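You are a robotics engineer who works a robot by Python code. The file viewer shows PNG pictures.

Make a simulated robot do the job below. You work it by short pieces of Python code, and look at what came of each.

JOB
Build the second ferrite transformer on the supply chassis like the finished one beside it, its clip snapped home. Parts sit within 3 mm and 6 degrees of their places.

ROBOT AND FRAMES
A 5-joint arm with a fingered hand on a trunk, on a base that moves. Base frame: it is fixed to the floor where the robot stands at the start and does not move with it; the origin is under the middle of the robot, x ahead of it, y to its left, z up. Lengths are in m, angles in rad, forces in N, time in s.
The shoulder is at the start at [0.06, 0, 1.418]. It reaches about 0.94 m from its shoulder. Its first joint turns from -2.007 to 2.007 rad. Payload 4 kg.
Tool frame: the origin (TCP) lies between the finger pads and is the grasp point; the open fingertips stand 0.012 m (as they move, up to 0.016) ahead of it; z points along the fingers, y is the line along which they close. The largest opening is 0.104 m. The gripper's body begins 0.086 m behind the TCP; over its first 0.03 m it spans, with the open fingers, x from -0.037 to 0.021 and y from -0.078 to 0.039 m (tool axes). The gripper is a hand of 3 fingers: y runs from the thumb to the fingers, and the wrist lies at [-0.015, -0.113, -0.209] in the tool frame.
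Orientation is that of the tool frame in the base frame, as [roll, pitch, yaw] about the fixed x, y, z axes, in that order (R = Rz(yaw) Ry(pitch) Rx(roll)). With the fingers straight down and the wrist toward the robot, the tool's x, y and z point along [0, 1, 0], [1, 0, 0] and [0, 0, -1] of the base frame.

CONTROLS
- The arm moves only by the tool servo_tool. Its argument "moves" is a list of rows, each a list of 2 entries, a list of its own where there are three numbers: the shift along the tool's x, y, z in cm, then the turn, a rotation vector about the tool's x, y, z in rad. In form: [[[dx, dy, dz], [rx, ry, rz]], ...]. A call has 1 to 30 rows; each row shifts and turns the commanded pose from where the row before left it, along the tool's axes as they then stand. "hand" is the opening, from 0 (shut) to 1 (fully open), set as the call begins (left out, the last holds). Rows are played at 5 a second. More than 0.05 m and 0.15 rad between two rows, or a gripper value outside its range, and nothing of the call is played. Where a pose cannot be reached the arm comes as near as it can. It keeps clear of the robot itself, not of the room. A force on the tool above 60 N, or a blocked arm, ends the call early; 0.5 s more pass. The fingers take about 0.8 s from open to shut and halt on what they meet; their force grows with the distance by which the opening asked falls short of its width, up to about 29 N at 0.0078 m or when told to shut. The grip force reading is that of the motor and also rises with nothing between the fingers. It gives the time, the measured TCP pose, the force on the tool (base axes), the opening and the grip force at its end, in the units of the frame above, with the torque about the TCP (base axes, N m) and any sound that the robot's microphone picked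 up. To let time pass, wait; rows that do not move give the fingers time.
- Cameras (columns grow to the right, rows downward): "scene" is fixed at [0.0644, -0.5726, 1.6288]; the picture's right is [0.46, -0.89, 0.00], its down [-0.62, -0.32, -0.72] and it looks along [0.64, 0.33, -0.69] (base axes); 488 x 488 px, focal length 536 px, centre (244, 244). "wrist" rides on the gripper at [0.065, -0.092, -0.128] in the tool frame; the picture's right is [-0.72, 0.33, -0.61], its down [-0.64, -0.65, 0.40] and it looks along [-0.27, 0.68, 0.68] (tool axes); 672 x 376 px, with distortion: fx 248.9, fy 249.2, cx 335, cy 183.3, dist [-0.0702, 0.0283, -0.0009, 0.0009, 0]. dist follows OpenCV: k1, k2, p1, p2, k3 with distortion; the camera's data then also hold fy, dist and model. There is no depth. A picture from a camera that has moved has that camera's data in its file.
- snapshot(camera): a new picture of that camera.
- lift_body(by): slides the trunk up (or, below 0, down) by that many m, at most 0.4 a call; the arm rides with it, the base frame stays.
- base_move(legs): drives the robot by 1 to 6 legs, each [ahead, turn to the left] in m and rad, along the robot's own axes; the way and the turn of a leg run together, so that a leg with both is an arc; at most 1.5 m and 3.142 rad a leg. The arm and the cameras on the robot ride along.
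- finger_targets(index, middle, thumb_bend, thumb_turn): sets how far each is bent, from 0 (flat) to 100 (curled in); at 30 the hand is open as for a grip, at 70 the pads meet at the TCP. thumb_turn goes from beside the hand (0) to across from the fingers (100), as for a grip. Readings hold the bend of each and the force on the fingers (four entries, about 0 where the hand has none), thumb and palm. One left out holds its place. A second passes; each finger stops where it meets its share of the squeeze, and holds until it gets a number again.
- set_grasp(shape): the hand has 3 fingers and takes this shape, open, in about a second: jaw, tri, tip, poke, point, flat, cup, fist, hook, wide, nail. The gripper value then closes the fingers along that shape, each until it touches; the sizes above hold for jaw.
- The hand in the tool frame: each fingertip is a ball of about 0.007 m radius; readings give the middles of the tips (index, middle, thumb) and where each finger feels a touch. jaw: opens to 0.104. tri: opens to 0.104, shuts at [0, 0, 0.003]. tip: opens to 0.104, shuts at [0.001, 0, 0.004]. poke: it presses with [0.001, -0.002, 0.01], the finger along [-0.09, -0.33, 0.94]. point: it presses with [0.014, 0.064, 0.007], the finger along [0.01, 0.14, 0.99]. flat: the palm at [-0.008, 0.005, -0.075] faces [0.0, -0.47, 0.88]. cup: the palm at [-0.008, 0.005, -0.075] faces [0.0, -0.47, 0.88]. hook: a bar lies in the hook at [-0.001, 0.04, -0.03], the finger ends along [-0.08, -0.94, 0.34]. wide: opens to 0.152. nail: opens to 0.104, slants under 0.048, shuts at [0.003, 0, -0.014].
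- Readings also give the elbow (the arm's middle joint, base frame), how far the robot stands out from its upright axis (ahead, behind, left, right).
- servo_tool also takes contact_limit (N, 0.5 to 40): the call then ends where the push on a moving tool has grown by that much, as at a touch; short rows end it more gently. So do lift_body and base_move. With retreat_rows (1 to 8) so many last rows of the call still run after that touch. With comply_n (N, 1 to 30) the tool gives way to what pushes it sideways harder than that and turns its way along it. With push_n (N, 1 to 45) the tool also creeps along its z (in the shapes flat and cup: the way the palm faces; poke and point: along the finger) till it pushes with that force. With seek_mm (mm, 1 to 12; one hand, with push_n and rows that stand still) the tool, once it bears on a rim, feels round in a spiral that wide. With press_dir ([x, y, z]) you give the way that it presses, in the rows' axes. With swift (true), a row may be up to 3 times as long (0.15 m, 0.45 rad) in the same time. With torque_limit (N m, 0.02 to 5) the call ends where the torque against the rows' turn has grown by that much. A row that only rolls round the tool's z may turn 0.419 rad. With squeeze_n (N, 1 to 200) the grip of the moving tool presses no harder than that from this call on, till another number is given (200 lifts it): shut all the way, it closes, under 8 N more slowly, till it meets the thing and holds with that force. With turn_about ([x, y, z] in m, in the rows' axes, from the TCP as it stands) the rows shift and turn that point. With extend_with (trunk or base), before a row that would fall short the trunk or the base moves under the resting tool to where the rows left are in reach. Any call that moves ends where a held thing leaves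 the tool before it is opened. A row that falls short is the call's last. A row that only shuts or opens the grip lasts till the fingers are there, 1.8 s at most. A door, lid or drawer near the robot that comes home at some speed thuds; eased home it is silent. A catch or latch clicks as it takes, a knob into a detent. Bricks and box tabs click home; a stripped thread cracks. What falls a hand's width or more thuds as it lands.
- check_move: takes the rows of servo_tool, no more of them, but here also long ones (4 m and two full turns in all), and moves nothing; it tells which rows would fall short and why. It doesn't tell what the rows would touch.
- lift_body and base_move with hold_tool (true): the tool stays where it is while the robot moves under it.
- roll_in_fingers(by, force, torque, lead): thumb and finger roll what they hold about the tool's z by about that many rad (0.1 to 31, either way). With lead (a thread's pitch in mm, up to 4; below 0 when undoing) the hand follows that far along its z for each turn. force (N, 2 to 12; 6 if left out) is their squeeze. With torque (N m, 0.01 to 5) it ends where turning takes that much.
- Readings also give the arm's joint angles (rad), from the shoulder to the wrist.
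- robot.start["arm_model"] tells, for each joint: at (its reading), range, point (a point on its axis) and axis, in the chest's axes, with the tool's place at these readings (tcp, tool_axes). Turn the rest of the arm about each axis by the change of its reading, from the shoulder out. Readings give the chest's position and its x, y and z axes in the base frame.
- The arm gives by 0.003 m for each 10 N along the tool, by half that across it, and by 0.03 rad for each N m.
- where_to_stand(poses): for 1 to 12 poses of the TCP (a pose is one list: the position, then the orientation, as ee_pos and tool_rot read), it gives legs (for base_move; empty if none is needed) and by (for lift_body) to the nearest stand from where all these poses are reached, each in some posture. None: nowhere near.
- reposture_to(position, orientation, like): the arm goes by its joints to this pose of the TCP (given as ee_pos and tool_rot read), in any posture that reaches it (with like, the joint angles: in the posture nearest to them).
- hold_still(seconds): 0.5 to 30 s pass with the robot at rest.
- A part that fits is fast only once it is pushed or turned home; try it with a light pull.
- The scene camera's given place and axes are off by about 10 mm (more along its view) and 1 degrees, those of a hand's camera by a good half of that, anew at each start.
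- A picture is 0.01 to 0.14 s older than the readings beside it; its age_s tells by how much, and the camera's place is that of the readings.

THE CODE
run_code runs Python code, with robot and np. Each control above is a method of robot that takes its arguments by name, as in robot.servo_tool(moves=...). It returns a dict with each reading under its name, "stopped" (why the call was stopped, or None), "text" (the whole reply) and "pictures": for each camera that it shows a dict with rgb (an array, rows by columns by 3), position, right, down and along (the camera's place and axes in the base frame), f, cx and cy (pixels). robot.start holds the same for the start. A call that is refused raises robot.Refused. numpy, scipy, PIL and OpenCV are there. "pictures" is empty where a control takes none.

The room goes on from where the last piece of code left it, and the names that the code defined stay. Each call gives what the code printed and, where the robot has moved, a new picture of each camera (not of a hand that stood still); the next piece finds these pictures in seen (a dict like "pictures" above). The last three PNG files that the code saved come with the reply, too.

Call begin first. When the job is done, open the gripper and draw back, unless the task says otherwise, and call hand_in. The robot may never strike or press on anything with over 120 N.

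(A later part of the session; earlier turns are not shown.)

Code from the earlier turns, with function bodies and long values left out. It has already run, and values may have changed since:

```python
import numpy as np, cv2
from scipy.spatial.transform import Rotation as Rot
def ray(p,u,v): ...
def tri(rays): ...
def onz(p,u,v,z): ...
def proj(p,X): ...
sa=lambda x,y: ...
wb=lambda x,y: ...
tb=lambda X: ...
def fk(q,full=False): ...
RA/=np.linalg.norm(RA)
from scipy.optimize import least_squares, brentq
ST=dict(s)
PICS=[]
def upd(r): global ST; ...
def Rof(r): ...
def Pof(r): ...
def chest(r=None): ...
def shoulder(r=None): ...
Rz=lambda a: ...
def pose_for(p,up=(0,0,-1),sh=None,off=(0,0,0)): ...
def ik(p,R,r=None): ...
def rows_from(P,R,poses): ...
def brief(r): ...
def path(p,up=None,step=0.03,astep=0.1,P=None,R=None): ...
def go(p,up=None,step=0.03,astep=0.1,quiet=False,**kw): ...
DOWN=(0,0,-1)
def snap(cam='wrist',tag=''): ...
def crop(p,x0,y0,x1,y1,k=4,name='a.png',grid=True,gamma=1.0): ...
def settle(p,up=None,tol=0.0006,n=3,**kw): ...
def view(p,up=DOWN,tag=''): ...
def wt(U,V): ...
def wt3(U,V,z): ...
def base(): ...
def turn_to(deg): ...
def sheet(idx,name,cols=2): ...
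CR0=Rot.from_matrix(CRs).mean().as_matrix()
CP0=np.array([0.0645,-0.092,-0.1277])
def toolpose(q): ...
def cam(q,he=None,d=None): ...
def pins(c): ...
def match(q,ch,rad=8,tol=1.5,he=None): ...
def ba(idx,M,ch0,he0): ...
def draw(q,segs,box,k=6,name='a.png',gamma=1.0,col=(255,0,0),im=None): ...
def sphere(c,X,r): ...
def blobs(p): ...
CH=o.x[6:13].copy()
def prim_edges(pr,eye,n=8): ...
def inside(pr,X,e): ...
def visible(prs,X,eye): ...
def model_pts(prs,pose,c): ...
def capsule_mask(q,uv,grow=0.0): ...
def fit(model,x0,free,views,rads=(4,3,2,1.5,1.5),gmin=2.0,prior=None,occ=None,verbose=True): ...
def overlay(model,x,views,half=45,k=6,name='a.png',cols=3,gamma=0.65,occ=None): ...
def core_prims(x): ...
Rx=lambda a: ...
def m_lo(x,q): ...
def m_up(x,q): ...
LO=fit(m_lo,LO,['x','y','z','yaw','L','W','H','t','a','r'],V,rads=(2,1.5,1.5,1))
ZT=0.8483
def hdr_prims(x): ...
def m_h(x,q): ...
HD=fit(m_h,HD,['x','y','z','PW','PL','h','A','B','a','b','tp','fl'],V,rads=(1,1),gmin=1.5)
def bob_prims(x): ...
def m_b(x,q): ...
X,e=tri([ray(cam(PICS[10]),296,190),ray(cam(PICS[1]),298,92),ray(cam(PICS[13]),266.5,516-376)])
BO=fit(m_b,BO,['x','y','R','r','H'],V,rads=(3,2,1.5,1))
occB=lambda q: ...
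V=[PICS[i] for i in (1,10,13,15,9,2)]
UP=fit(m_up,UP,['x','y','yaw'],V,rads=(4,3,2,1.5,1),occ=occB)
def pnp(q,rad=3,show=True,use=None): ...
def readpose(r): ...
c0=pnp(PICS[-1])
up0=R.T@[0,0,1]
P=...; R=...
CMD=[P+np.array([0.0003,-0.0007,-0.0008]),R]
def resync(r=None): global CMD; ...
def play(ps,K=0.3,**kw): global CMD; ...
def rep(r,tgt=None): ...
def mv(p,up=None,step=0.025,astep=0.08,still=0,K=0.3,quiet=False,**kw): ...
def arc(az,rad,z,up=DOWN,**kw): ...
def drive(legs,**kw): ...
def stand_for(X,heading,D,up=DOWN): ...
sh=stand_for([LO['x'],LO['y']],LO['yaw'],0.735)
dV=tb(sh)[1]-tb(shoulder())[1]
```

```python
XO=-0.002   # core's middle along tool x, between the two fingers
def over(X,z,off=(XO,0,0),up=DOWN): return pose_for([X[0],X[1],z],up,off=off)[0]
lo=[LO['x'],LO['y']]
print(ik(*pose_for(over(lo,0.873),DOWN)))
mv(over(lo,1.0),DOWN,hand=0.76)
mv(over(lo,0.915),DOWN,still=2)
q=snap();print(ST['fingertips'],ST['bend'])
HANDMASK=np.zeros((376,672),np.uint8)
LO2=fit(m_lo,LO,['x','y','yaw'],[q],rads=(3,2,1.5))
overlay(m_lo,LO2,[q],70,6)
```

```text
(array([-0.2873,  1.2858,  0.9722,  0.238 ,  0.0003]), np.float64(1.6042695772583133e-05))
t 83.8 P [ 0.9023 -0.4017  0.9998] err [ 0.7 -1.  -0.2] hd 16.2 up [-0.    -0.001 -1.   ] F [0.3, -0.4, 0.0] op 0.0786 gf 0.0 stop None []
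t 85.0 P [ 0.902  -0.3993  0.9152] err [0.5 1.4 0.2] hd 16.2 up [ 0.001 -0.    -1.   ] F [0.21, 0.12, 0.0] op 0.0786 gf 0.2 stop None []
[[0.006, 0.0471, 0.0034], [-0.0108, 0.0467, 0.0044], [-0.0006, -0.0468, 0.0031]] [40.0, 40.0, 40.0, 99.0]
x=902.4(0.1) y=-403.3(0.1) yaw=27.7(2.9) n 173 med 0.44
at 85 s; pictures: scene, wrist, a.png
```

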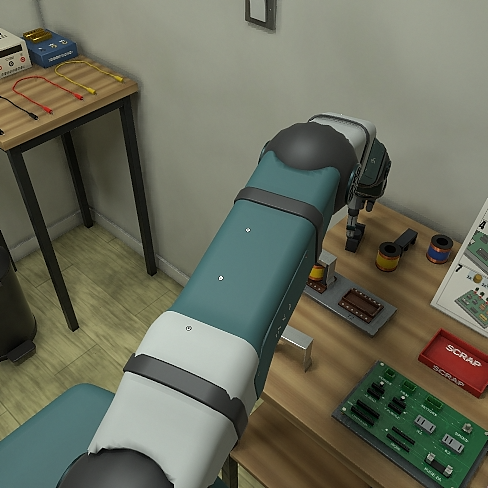

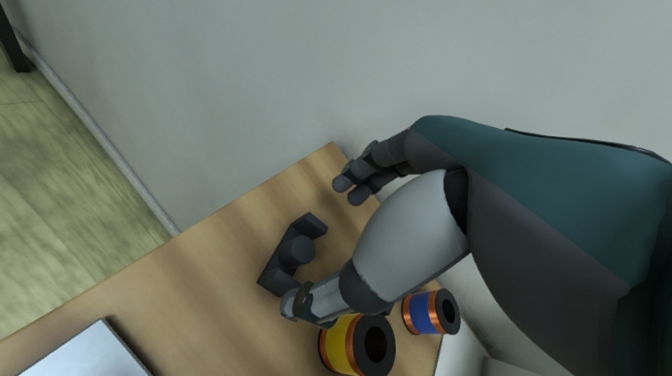

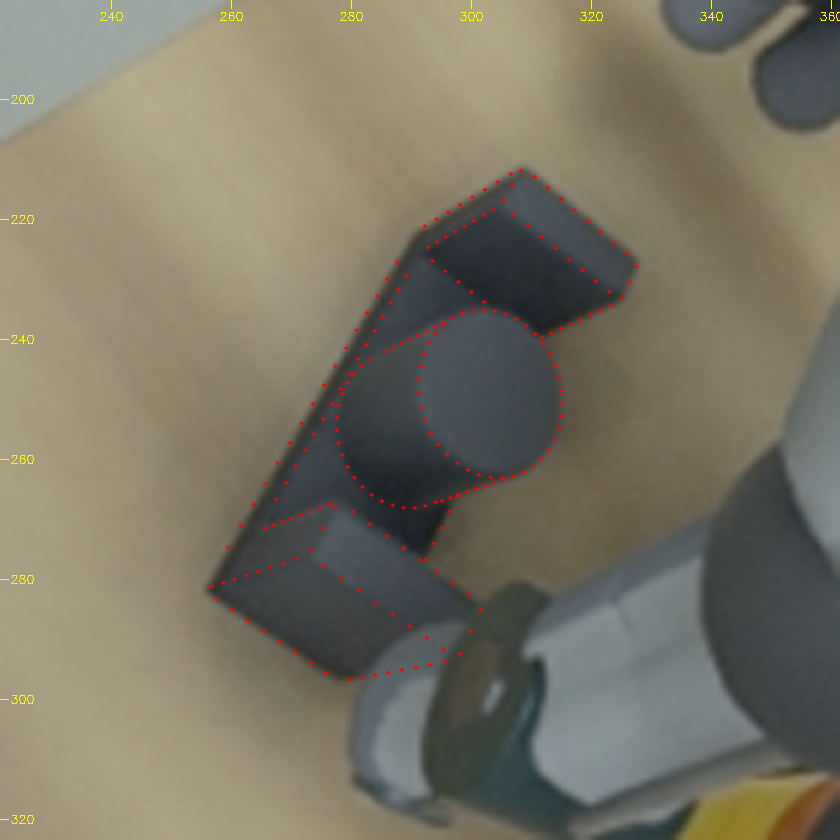

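```python
XO=-0.0024
def handmask(q):
    """rough cover of the fingers in the wrist picture, from the tips' readings"""
    c=cam(q);m=np.zeros((376,672),np.uint8);tips=np.array(q['st']['fingertips'])
    uv=proj(c,tips@c['R'].T+c['P'])
    for j,(end,w) in enumerate((((400,150),10),((410,175),10),((365,275),21))):
        cv2.line(m,tuple(map(int,uv[j].round())),end,1,2*w)
    cv2.fillPoly(m,[np.array([(336,262),(355,225),(385,185),(405,130),(430,110),(672,110),(672,376),(500,376),(460,260),(375,308),(345,300)])],1)
    q['mask']=m.astype(bool);return q
def intool(q,X):
    c=cam(q);return c['R'].T@(np.array(X)-c['P'])
lo=[0.902,-0.403]
mv(over(lo,0.8735),DOWN,step=0.01,contact_limit=4,still=2)
q=handmask(snap())
LO2=fit(m_lo,LO2,['x','y','z','yaw'],[q],rads=(3,2,1.5),prior=dict(z=(ZT,0.0005)))
overlay(m_lo,LO2,[q],70,6)
print('core in tool',1e3*intool(q,[LO2['x'],LO2['y'],LO2['z']]))
```

```text
t 87.3 P [ 0.9017 -0.4     0.873 ] err [-0.3  1.  -0.5] hd 16.3 up [ 0.001 -0.001 -1.   ] F [0.32, -0.18, 0.13] op 0.0786 gf 0.2 stop None []
x=902.0(0.2) y=-403.1(0.1) z=848.5(0.3) yaw=27.3(2.9) n 162 med 0.54
core in tool [-3.2866  0.7929 25.0005]
at 87 s; pictures: scene, wrist, a.png
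```

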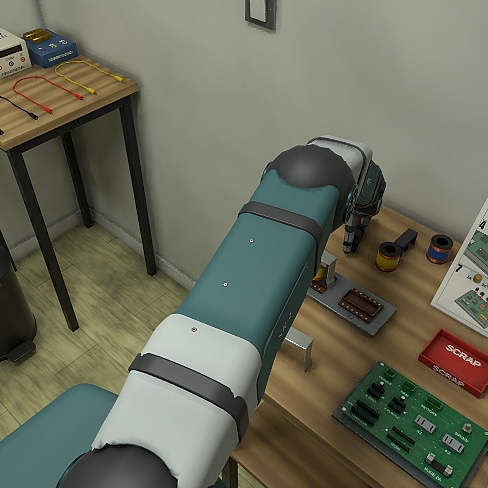

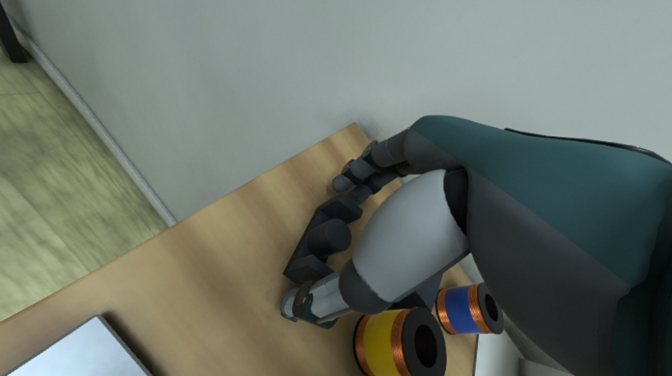

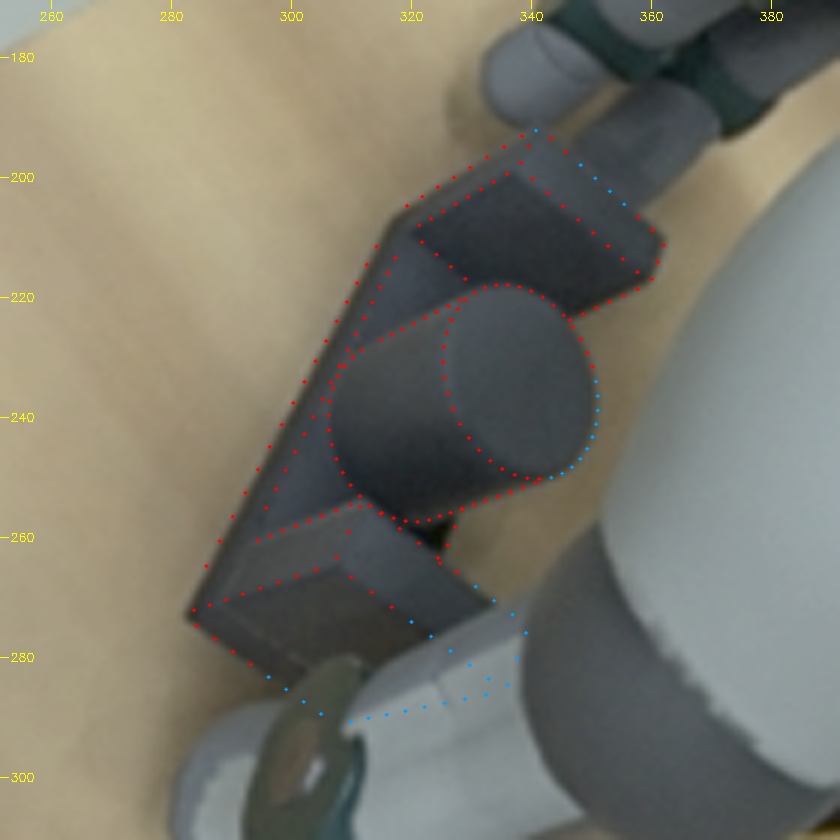

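```python
mv(CMD[0]+CMD[1]@np.array([-0.0011,0.0005,0]),DOWN,still=1)
r=mv(CMD[0],DOWN,still=5,hand=0.0,squeeze_n=12);print(r['text'])
q1=handmask(snap())
r=mv(CMD[0]+[0,0,0.02],DOWN,step=0.005,still=2);print(r['finger forces'],r['fingertips'])
q=handmask(snap())
def m_hand(prims,flip=False):
    def m(x,q):
        c=cam(q);Rl=Rot.from_rotvec([x['rx'],x['ry'],x['rz']]).as_matrix()@np.array([[0,1,0],[1,0,0],[0,0,-1.]])
        t=np.array([x['tx'],x['ty'],x['tz']])
        if flip: t=t+Rl@[0,0,x['H']];Rl=Rl@Rx(np.pi)
        return prims(x),(c['P']+c['R']@t,c['R']@Rl)
    return m
mh=m_hand(core_prims);F6=['tx','ty','tz','rx','ry','rz']
IH=dict(LO,tx=-0.0022,ty=0,tz=0.025,rx=0,ry=0,rz=0)
IH=fit(mh,IH,F6,[q],rads=(3,2,1.5,1),gmin=1.0)
overlay(mh,IH,[q1,q],60,7)
```

```text
t 87.9 P [ 0.9017 -0.4012  0.8734] err [-0.7  0.6  0. ] hd 16.2 up [-0. -0. -1.] F [0.8, -1.0, 0.9] op 0.0786 gf 0.0 stop None []
t 90.5 P [ 0.9018 -0.4011  0.8732] err [-0.4  0.5 -0.2] hd 16.2 up [-0. -0. -1.] F [-0.34, 0.23, -0.18] op 0.0543 gf 11.8 stop None []
time: 90.5
ee_pos: [0.9017, -0.4008, 0.8734]
tool_rot: [-3.141, 0.0, 1.601]
force: [0.7, -0.3, -0.2]
mean force: [-0.34, 0.23, -0.18]
moment: [0.01, 0.03, -0.02]
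opening: 0.0543
grasp_force: 11.8
shape: jaw
bend: [49.0, 49.0, 50.0, 100.0]
finger forces: [6.9, 4.6, 0.1, 0.1, 11.5, 0.0]
fingertips: [[0.006, 0.0353, 0.0034], [-0.0109, 0.0354, 0.0039], [-0.0001, -0.035, 0.0029]]
touch: [[0.0059, 0.0303, 0.0042], [-0.011, 0.0296, 0.0035], [-0.0006, -0.03, 0.0029]]
joint angles: [-0.286, 1.286, 0.0, 0.969, 0.0, 0.241, 0.0]
elbow: [0.4892, -0.4317, 1.277]
joints allow a turn about the tool's z of: [0.0, 0.0]
trunk travel left (down, up): [-0.732, 0.258]
robot x, y, heading: [0.0967, -0.4223, -0.256]
stands out: [0.843, 0.286, 0.326, 0.326]
chest position: [0.0973, -0.4242, 1.2183]
chest axes: [[0.9676, -0.2527, -0.0001], [0.2527, 0.9676, -0.0002], [0.0001, 0.0001, 1.0]]
t 92.0 P [ 0.9024 -0.4015  0.8938] err [ 0.4 -0.1  0.5] hd 16.2 up [-0.001 -0.001 -1.   ] F [-0.07, -0.27, -1.18] op 0.054 gf 12.1 stop None []
[7.1, 4.5, 0.0, 0.1, 11.6, 0.1] [[0.006, 0.0353, 0.0034], [-0.0109, 0.0354, 0.0039], [-0.0001, -0.035, 0.0029]]
tx=-0.5(0.1) ty=0.3(0.2) tz=31.6(0.3) rx=26.6(6.5) ry=57.3(5.0) rz=9.1(2.4) n 144 med 0.3
at 92 s; pictures: scene, wrist, a.png
```

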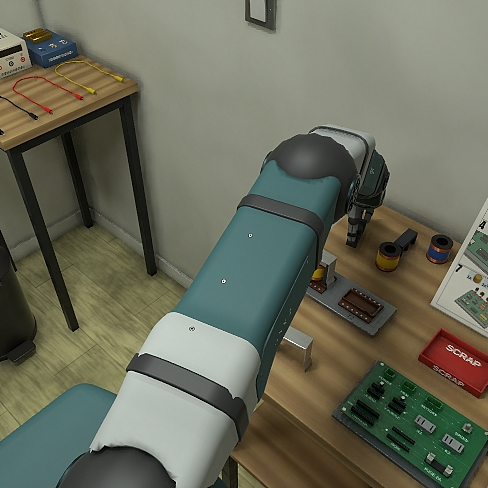

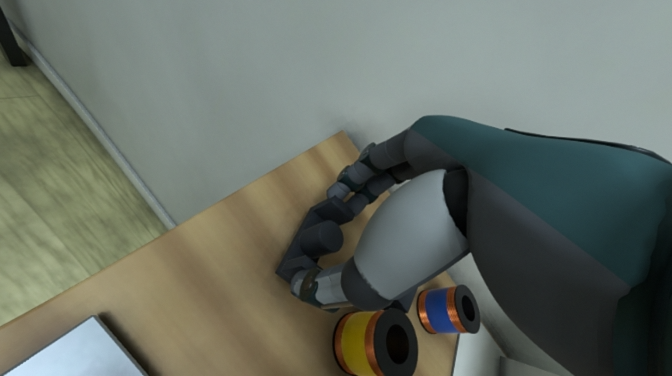

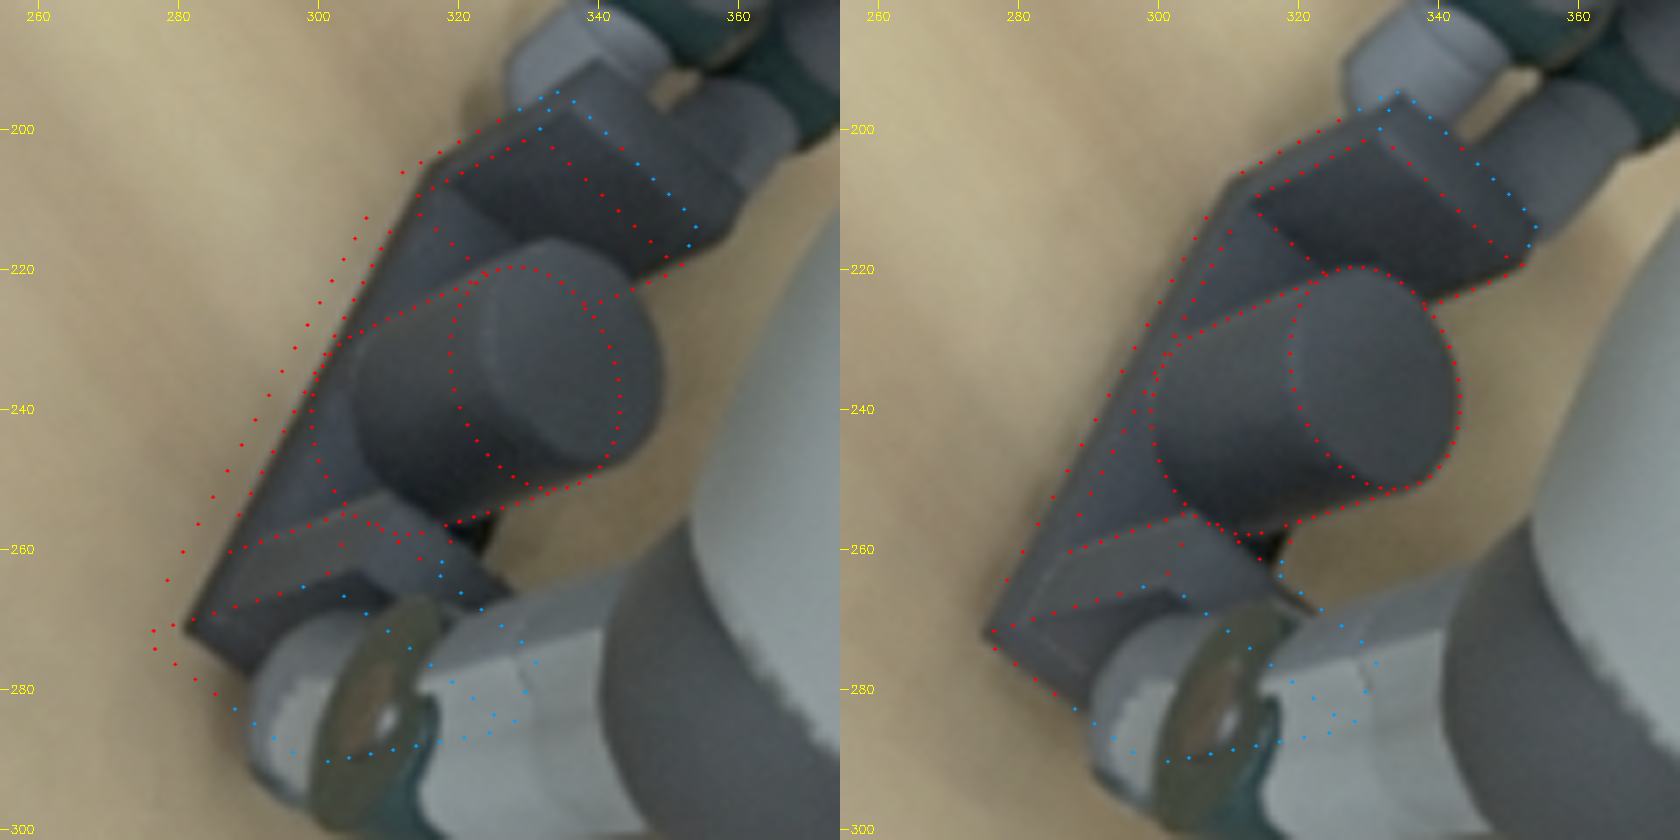

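```python
print(ST['touch'])
r=mv(CMD[0]+[0,0,-0.016],DOWN,step=0.004,contact_limit=4);print(r['touch'],r['finger forces'])
q2=handmask(snap())
IH2=fit(mh,IH,F6,[q2],rads=(4,3,2,1.5,1),gmin=1.0)
IH1=fit(mh,dict(IH,tx=-0.0022,ty=0,tz=0.025,rx=0,ry=0,rz=0),F6,[q1],rads=(3,2,1.5,1),gmin=1.0)
overlay(mh,IH2,[q2],60,7)
```

```text
[[0.0065, 0.0293, 0.0036], [-0.0113, 0.0296, 0.0036], [-0.0006, -0.03, 0.0035]]
t 93.9 P [ 0.9034 -0.4016  0.8808] err [ 1.2 -0.2  3.4] hd 16.2 up [-0.002  0.001 -1.   ] F [-0.4, 0.0, 1.5] op 0.054 gf 12.0 stop stopped in row 5: the force on the tool changed by as much as was asked; the commanded pose now lies on the row's line, as far along as the tool got []
[[0.0055, 0.0299, 0.0038], [-0.0111, 0.0305, 0.0042], [0.0007, -0.0301, 0.0031]] [6.9, 4.8, 0.0, 0.1, 12.1, 0.0]
tx=-0.2(0.1) ty=0.3(0.2) tz=31.3(0.3) rx=8.8(4.7) ry=34.9(4.2) rz=25.1(2.5) n 140 med 0.32
tx=-1.6(0.1) ty=0.5(0.3) tz=24.5(0.4) rx=11.7(4.7) ry=-13.3(4.9) rz=5.7(2.6) n 131 med 0.39
at 94 s; pictures: scene, wrist, a.png
```

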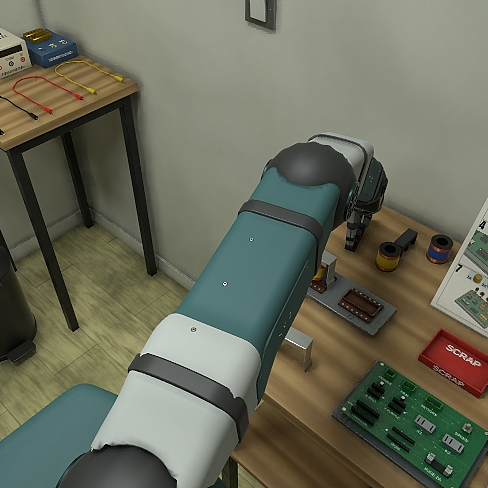

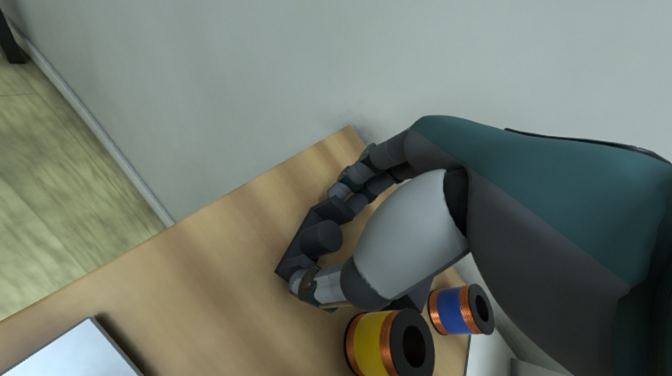

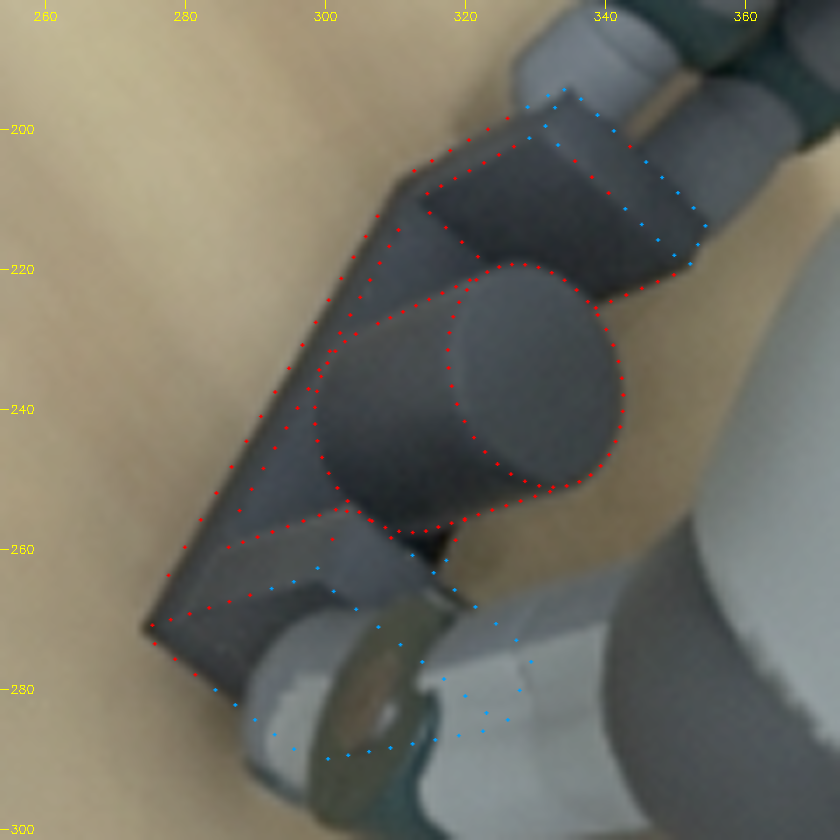

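```python
r=mv(CMD[0],DOWN,still=4,hand=0.74)
q=handmask(snap())
LO2=fit(m_lo,LO2,['x','y','z','yaw'],[q],rads=(3,2,1.5),prior=dict(z=(ZT,0.0005)))
print('core in tool',1e3*intool(q,[LO2['x'],LO2['y'],LO2['z']]))
mv(over([LO2['x'],LO2['y']],ZT+0.022,off=(-0.0019,0,0)),DOWN,step=0.005,contact_limit=4,still=1)
q=handmask(snap())
LO2=fit(m_lo,LO2,['x','y','z','yaw'],[q],rads=(3,2,1.5),prior=dict(z=(ZT,0.0005)))
print('core in tool',1e3*intool(q,[LO2['x'],LO2['y'],LO2['z']]))
r=mv(CMD[0],DOWN,still=5,hand=0.0,squeeze_n=20);print(r['finger forces'],r['touch'])
q1=handmask(snap());IH=fit(mh,dict(IH,tx=-0.002,ty=0,tz=0.022,rx=0,ry=0,rz=0),F6,[q1],rads=(3,2,1.5,1),gmin=1.0)
for i in range(4):
    r=mv(CMD[0]+[0,0,0.002],DOWN,still=2,K=0.1)
    q=handmask(snap());IH=fit(mh,IH,F6,[q],rads=(3,2,1.5,1),gmin=1.0)
overlay(mh,IH,[q1,q],60,7)
```

```text
t 95.4 P [ 0.9022 -0.4021  0.8805] err [-1.2 -0.5 -0.3] hd 16.2 up [-0.002 -0.    -1.   ] F [0.01, 0.25, 0.17] op 0.0793 gf 0.1 stop None []
x=903.0(0.2) y=-401.8(0.1) z=848.6(0.3) yaw=10.2(3.0) n 175 med 0.48
core in tool [ 0.4221  1.1608 31.4276]
t 96.5 P [ 0.9032 -0.4004  0.8699] err [ 0.2 -0.5 -0.4] hd 16.2 up [-0. -0. -1.] F [0.1, -1.0, 0.1] op 0.0793 gf 0.1 stop None []
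x=904.0(0.2) y=-401.9(0.2) z=849.0(0.3) yaw=9.3(2.9) n 150 med 0.48
core in tool [-1.3472  1.0046 20.7368]
t 99.1 P [ 0.9029 -0.4004  0.8694] err [-0.1 -0.3 -0.8] hd 16.2 up [-0.    -0.001 -1.   ] F [-0.37, -0.39, 0.07] op 0.0519 gf 19.9 stop None []
[12.1, 7.5, 0.1, 0.1, 19.8, 0.0] [[0.0061, 0.0292, 0.0043], [-0.0102, 0.0279, 0.004], [-0.0004, -0.0307, 0.0029]]
tx=-1.4(0.1) ty=-0.7(0.3) tz=20.3(0.4) rx=8.6(4.2) ry=-16.0(4.6) rz=27.9(2.7) n 110 med 0.32
t 99.8 P [ 0.9029 -0.4002  0.8705] err [-0.1 -0.  -1.4] hd 16.2 up [-0.    -0.001 -1.   ] F [0.29, 0.28, -0.65] op 0.0519 gf 20.0 stop None []
tx=-1.4(0.2) ty=-0.7(0.3) tz=20.3(0.4) rx=8.3(4.1) ry=-16.8(4.5) rz=28.3(2.7) n 111 med 0.38
t 100.5 P [ 0.9035 -0.4005  0.8729] err [ 0.5 -0.3 -0.9] hd 16.2 up [-0.     0.001 -1.   ] F [0.2, 0.05, -1.24] op 0.0519 gf 20.0 stop None []
tx=-1.4(0.2) ty=-0.7(0.3) tz=20.4(0.4) rx=9.8(4.2) ry=-16.8(4.4) rz=28.4(2.6) n 107 med 0.35
t 101.2 P [ 0.9039 -0.4003  0.8738] err [ 0.9 -0.1 -1.9] hd 16.2 up [ 0.001 -0.001 -1.   ] F [0.09, 0.28, -1.2] op 0.0519 gf 20.0 stop None []
tx=-1.4(0.1) ty=-0.7(0.3) tz=20.3(0.4) rx=8.9(4.3) ry=-16.6(4.5) rz=28.2(2.7) n 108 med 0.37
t 101.9 P [ 0.9024 -0.3992  0.877 ] err [-0.7  1.  -0.5] hd 16.3 up [ 0.001 -0.    -1.   ] F [0.03, 0.04, -1.27] op 0.0519 gf 20.1 stop None []
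tx=-1.4(0.2) ty=-0.7(0.3) tz=20.3(0.4) rx=8.9(4.5) ry=-15.5(4.5) rz=28.9(2.8) n 110 med 0.33
at 102 s; pictures: scene, wrist, a.png
```

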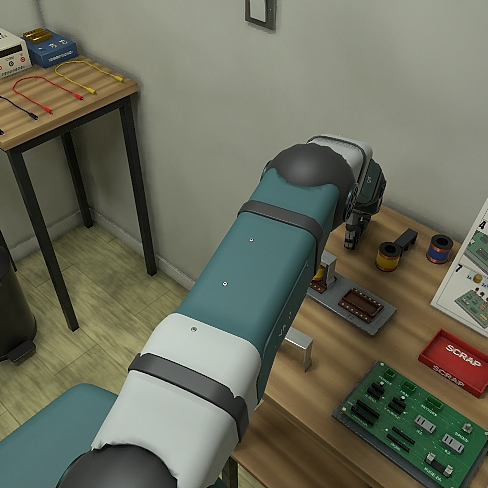

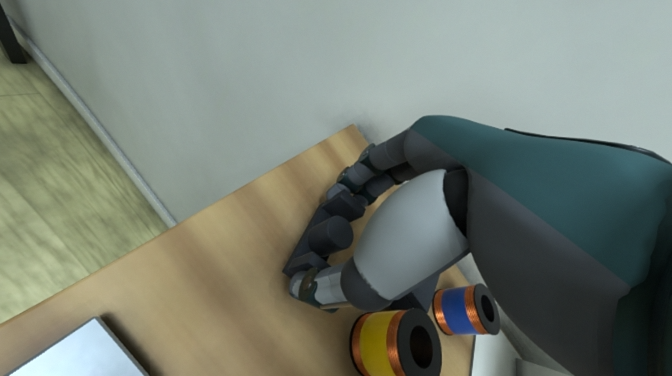

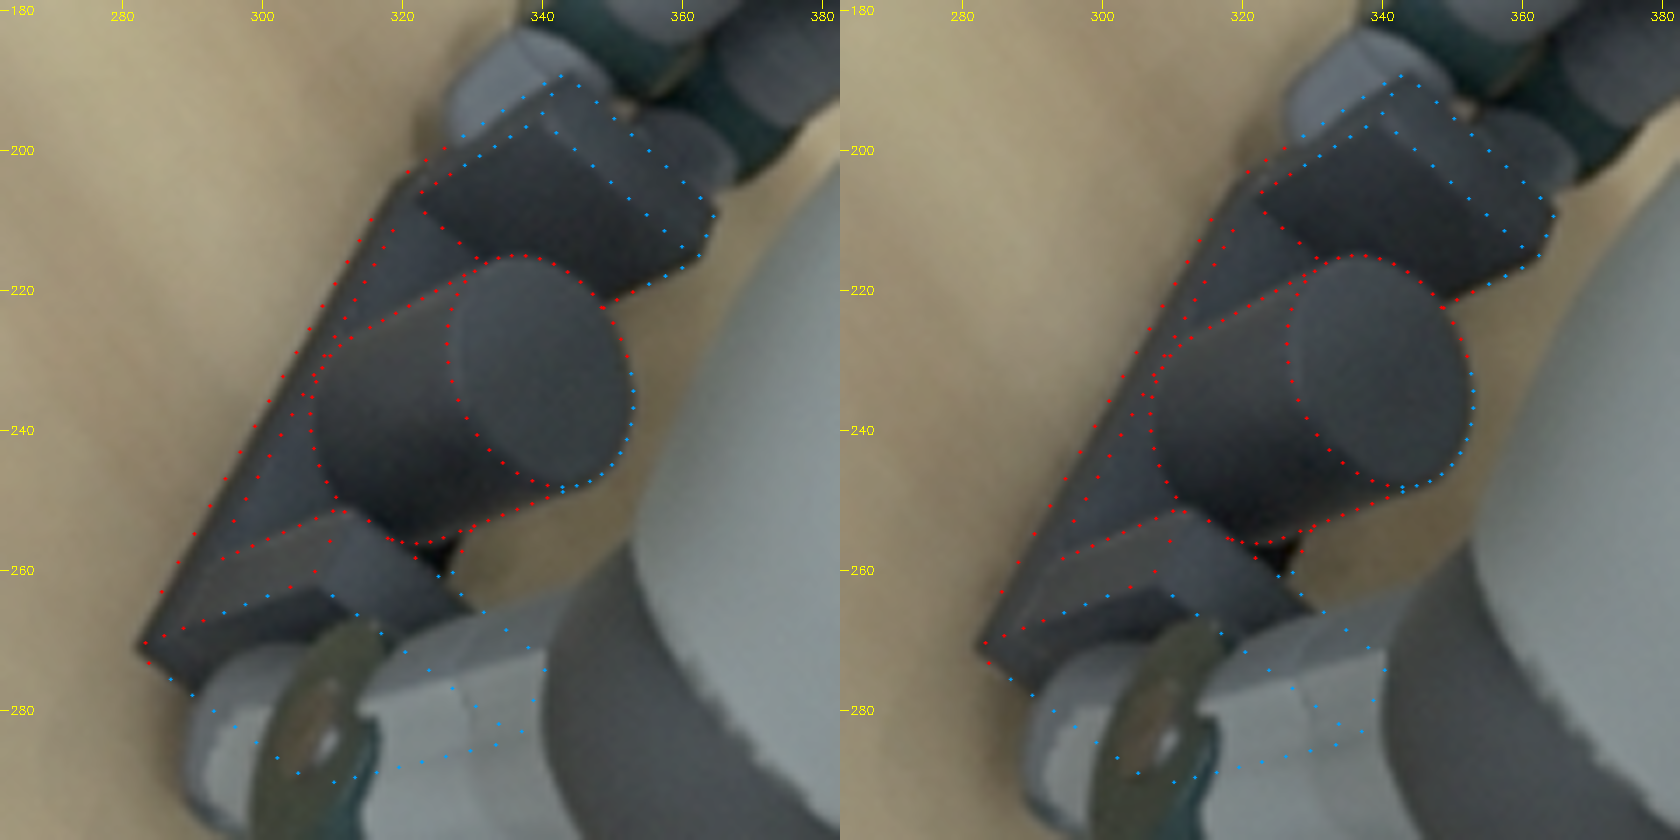

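```python
def chk(m,x,show=False,free=F6):
    q=handmask(snap());x=fit(m,x,free,[q],rads=(3,2,1.5,1),gmin=1.0)
    if show: overlay(m,x,[q],60,7)
    return x
mv(CMD[0]+[0,0,0.03],DOWN,step=0.004,still=1);IH=chk(mh,IH)
if abs(IH['tz']-0.0203)<0.001:
    mv(CMD[0]+[0,0,0.09],DOWN,step=0.01,still=1);IH=chk(mh,IH)
if abs(IH['tz']-0.0203)<0.001:
    arc(10,0.42,1.03);IH=chk(mh,IH,True)
```

```text
t 103.9 P [ 0.9015 -0.3996  0.9068] err [-1.5  0.5 -0.7] hd 16.3 up [ 0.001 -0.001 -1.   ] F [-0.1, 0.0, -1.3] op 0.0515 gf 20.3 stop None []
tx=-1.6(0.1) ty=-0.7(0.3) tz=20.4(0.4) rx=10.8(4.9) ry=-17.4(4.9) rz=24.6(2.4) n 112 med 0.33
t 106.3 P [ 0.9018 -0.3995  0.9991] err [-0.8  0.5  1.8] hd 16.3 up [ 0.001 -0.001 -1.   ] F [0.2, -0.6, -1.5] op 0.0515 gf 19.6 stop None []
tx=-1.6(0.2) ty=-0.7(0.3) tz=20.4(0.4) rx=10.8(4.7) ry=-18.4(4.9) rz=23.1(2.4) n 114 med 0.31
t 109.6 P [ 0.5751 -0.4735  1.027 ] err [ 0.8  0.6 -3. ] hd 7.8 up [ 0.001  0.004 -1.   ] F [-0.3, 0.7, -1.3] op 0.0519 gf 19.9 stop None []
tx=-0.9(0.1) ty=-0.9(0.3) tz=20.3(0.3) rx=5.3(3.4) ry=-19.1(4.0) rz=31.0(2.5) n 110 med 0.29
at 110 s; pictures: scene, wrist, a.png
```

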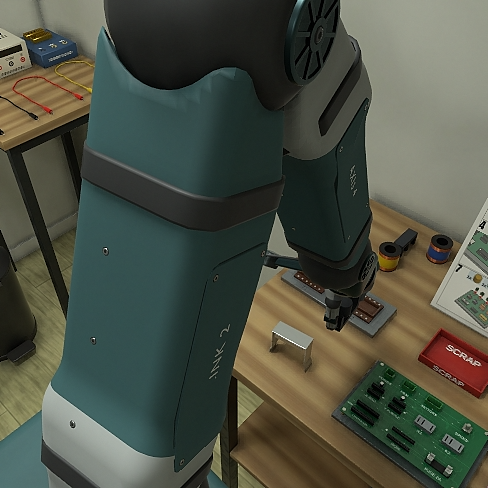

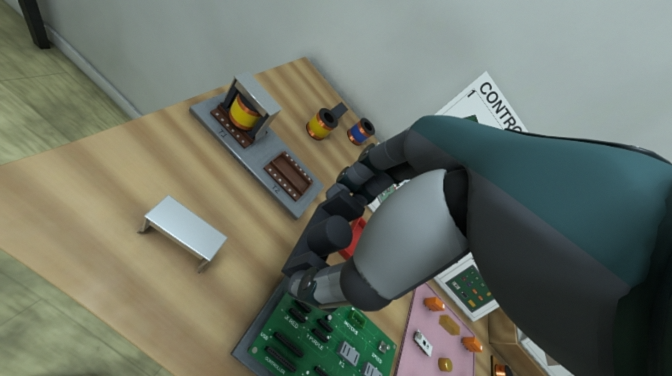

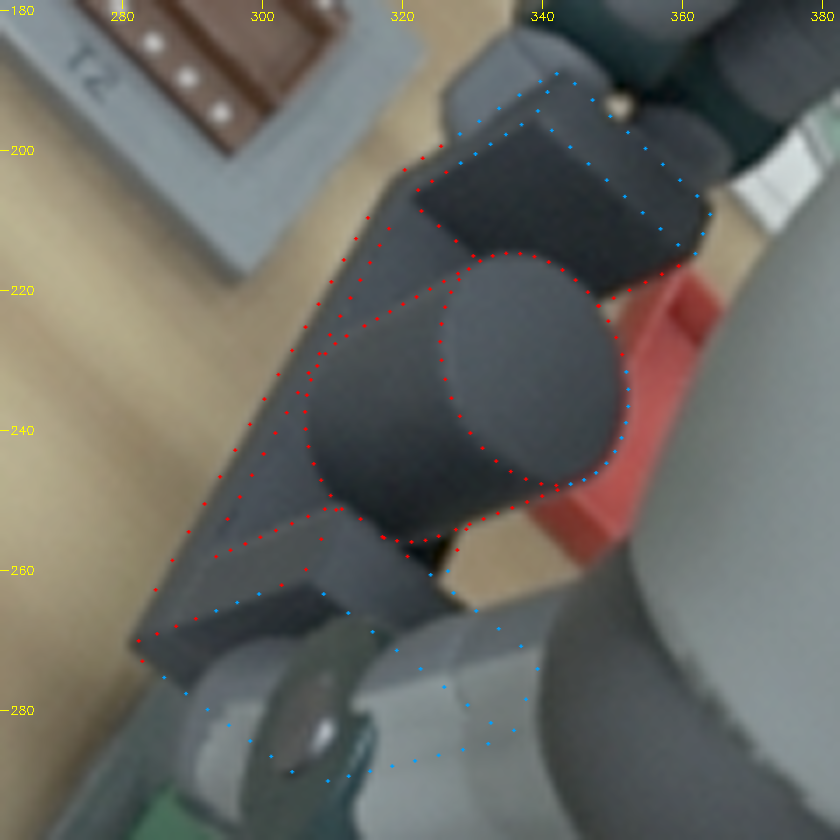

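```python
drive([[-0.55-base()[0][0],0]])
turn_to(45);arc(-45,0.42,1.03)
turn_to(90);arc(-90,0.42,1.03)
drive([[0.40-base()[0][1],0]])
turn_to(0)
if abs(base()[1])>0.7: turn_to(0)
IH=chk(mh,IH)
```

```text
base [-0.5509 -0.2891] -0.03 stop None op 0.0519 gf 20.5
base [-0.5513 -0.2905] 44.26 stop None op 0.0512 gf 20.1
t 117.6 P [ 0.3785 -0.4617  1.0299] err [ 0.2 -0.  -0.1] hd -2.9 up [-0.002  0.003 -1.   ] F [-0.4, -1.0, -1.3] op 0.0512 gf 20.2 stop None []
base [-0.5526 -0.2897] 90.62 stop None op 0.0511 gf 20.0
t 123.4 P [ 0.3434 -0.4239  1.031 ] err [ 0.  -0.1  1. ] hd -1.7 up [-0.    -0.001 -1.   ] F [0.0, -0.4, -1.8] op 0.051 gf 20.2 stop None []
base [-0.5641  0.3942] 91.19 stop None op 0.051 gf 20.4
base [-0.5631  0.3942] -0.71 stop None op 0.0508 gf 20.6
base [-0.5632  0.3956] -0.08 stop None op 0.0508 gf 20.2
tx=-1.9(0.2) ty=-0.3(0.3) tz=20.8(0.4) rx=8.2(3.4) ry=-25.6(4.9) rz=18.0(2.8) n 110 med 0.53
at 132 s; pictures: scene, wrist
```

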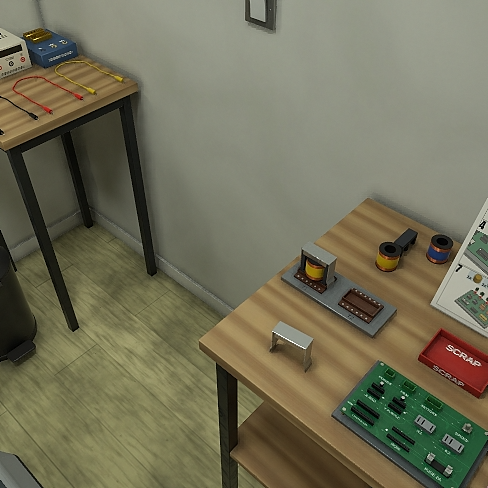

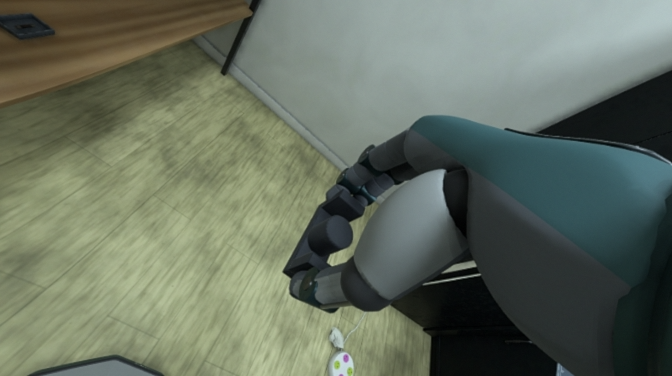

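```python
q=PICS[-1];print('floor thing',tb(onz(cam(q),341,362,0.01)),tb(onz(cam(q),337,336,0.01)),tb(onz(cam(q),360,322,0.0)))
print('base corner',tb(onz(cam(q),120,356,0.3)),tb(onz(cam(q),160,374,0.3)))
shA=stand_for(CH[:2],CH[3]-np.pi/2+0.025,0.57);print(tb(shA))
drive([[0.45,0]])
print(ST['stands out'])
```

```text
floor thing [-1.3646 -0.1634] [-1.2984 -0.2595] [-1.4344 -0.3881]
base corner [-0.4898  0.1078] [-0.5919  0.1104]
[0.2224 0.3943]
base [-0.1095  0.3977] 0.15 stop None op 0.0508 gf 19.7
[0.286, 0.286, 0.326, 0.486]
at 135 s; pictures: scene, wrist
```

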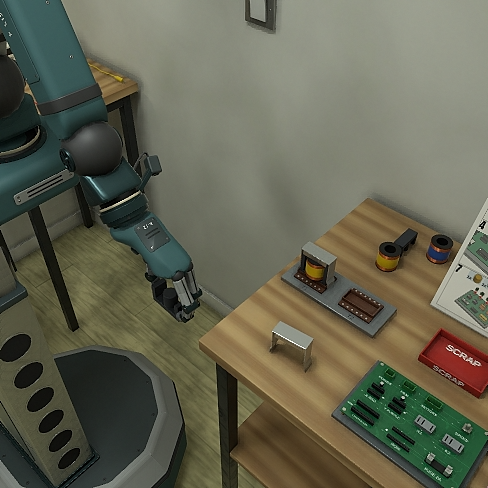

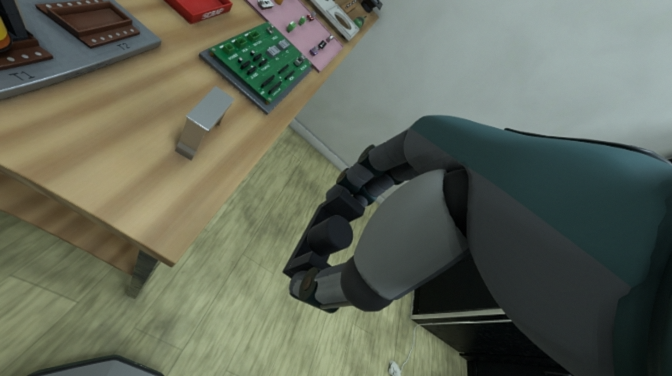

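```python
drive([[0.224-tb(shoulder())[0],0]]);print(tb(shoulder()))
T2=CH[:2].copy()
mv(over(T2,1.0,off=(-0.0015,0,0)),DOWN,step=0.015)
q=handmask(snap());pnp(q,5);IH=fit(mh,IH,F6,[q],rads=(3,2,1.5,1),gmin=1.0)
draw(q,[[X,X+[0,0,0.0003]] for X in pins(CH)],(180,130,400,376),4,gamma=0.7);
```

```text
base [0.164  0.3993] -0.03 stop None op 0.0508 gf 20.3
[0.2273 0.3958]
t 139.3 P [ 0.7294 -0.473   0.9999] err [-2.9 -0.  -0.1] hd -88.9 up [-0.     0.003 -1.   ] F [-0.5, -0.3, -0.9] op 0.0508 gf 20.0 stop None []
  pnp n 12 d [ 0.3  0.9  0.3  0.3 -0.1 -0.2] res 0.06
tx=-1.7(0.2) ty=-0.7(0.3) tz=20.3(0.4) rx=15.9(4.8) ry=-38.2(5.0) rz=24.0(2.6) n 113 med 0.53
at 139 s; pictures: scene, wrist, a.png
```

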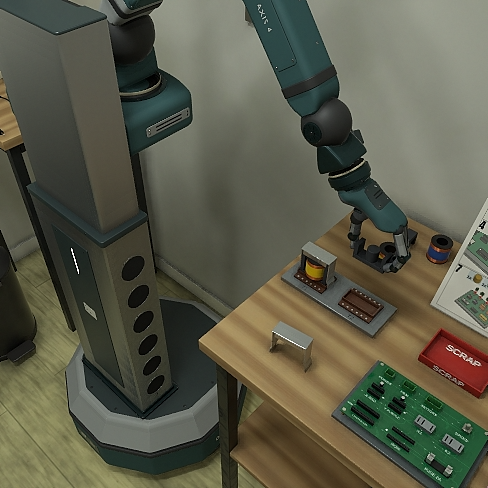

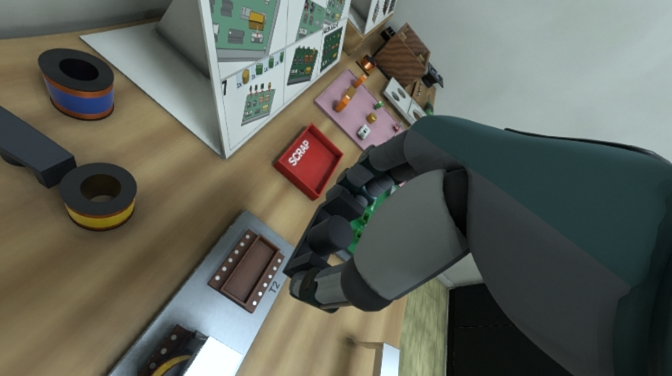

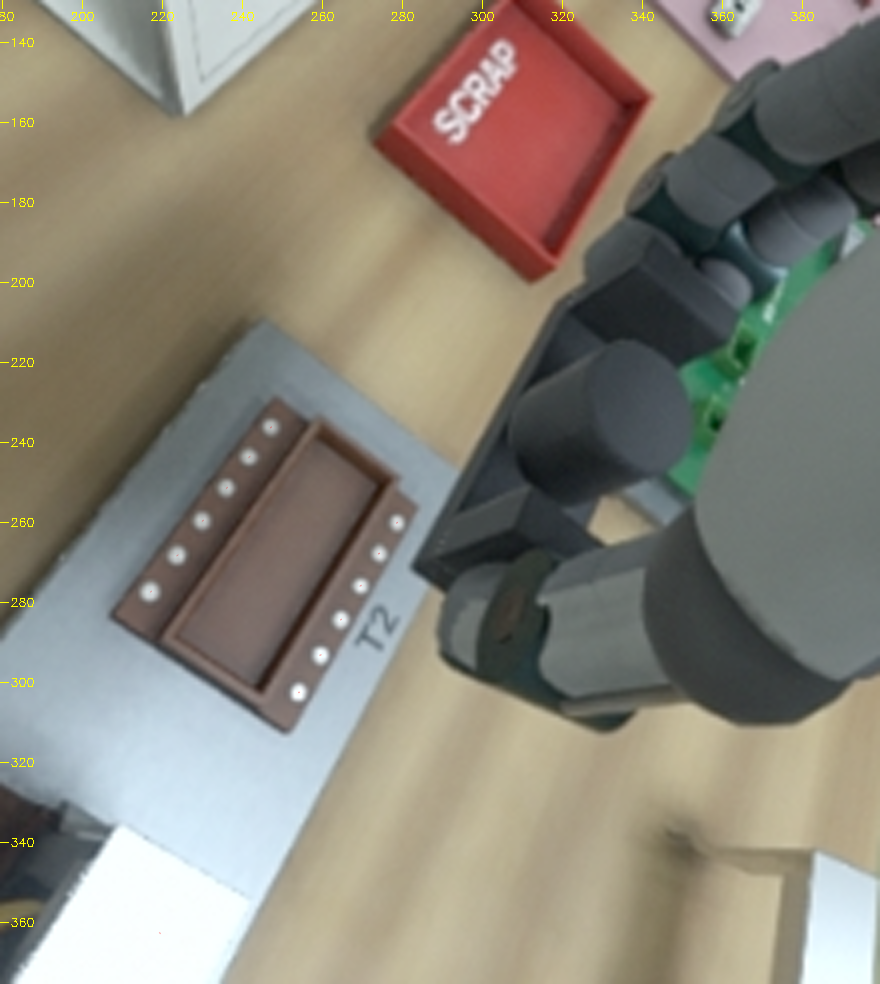

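```python
ZF=0.8660  # pocket floor, first guess
def partpose(m,x,q):
    prs,(t,R)=m(x,q);return t,R
def rel(t,R=None):
    d=Rz(CH[3]).T@(t-np.r_[CH[:2],ZF])
    s_='uvz %s'%np.round(1e3*d,1)
    if R is not None:
        Rr=Rz(CH[3]).T@R;s_+=' yaw %.1f'%((np.degrees(np.arctan2(Rr[1,0],Rr[0,0]))%180)-90)+' tilt %s'%np.round(np.degrees(Rr[:2,2]*np.sign(Rr[2,2])),1)
    return d,s_
def pnp2(q,occl,rad=3):
    """pins not hidden by the held part or the hand"""
    q.pop('d',None);c=cam(q);X=pins(CH);vis=np.ones(24,bool)
    for prs,(t,R) in occl:
        for dz in ([0,0,0],[.003,0,0],[-.003,0,0],[0,.003,0],[0,-.003,0]):
            Xl=(X+dz-t)@R;eye=R.T@(c['position']-t);d=eye-Xl;S=Xl[:,None]+d[:,None]*np.linspace(0.003,1,250)[None,:,None]
            for pr in prs: vis&=~inside(pr,S,0).any(1)
    vis&=~capsule_mask(q,proj(c,X))
    return pnp(q,rad,use=np.nonzero(vis)[0])
mv(over(T2,0.918,off=(-0.0015,-0.0005,0)),DOWN,step=0.01,contact_limit=4,still=1)
q=handmask(snap());pnp2(q,[mh(IH,q)]);IH=fit(mh,IH,F6,[q],rads=(3,2,1.5,1),gmin=1.0)
print(rel(*partpose(mh,IH,q))[1])
overlay(mh,IH,[q],90,5)
ps=robot.snapshot(camera='scene')['pictures']['scene'];crop(ps,280,170,440,340,6,'b.png');
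```

```text
t 142.9 P [ 0.7318 -0.4726  0.9174] err [-0.4  0.9 -0.6] hd -88.9 up [ 0.002  0.003 -1.   ] F [-0.9, 0.9, -1.2] op 0.0508 gf 20.3 stop None []
  pnp n 6 d [-0.4  0.9 -0.3  0.1  0.   0. ] res 0.06
tx=-1.0(0.2) ty=-1.5(0.3) tz=19.3(0.5) rx=25.4(5.4) ry=-13.3(6.4) rz=34.7(3.5) n 115 med 0.58
uvz [-0.7  2.7 31.8] yaw -0.8 tilt [ 0.7 -1.3]
at 143 s; pictures: scene, wrist, a.png, b.png
```

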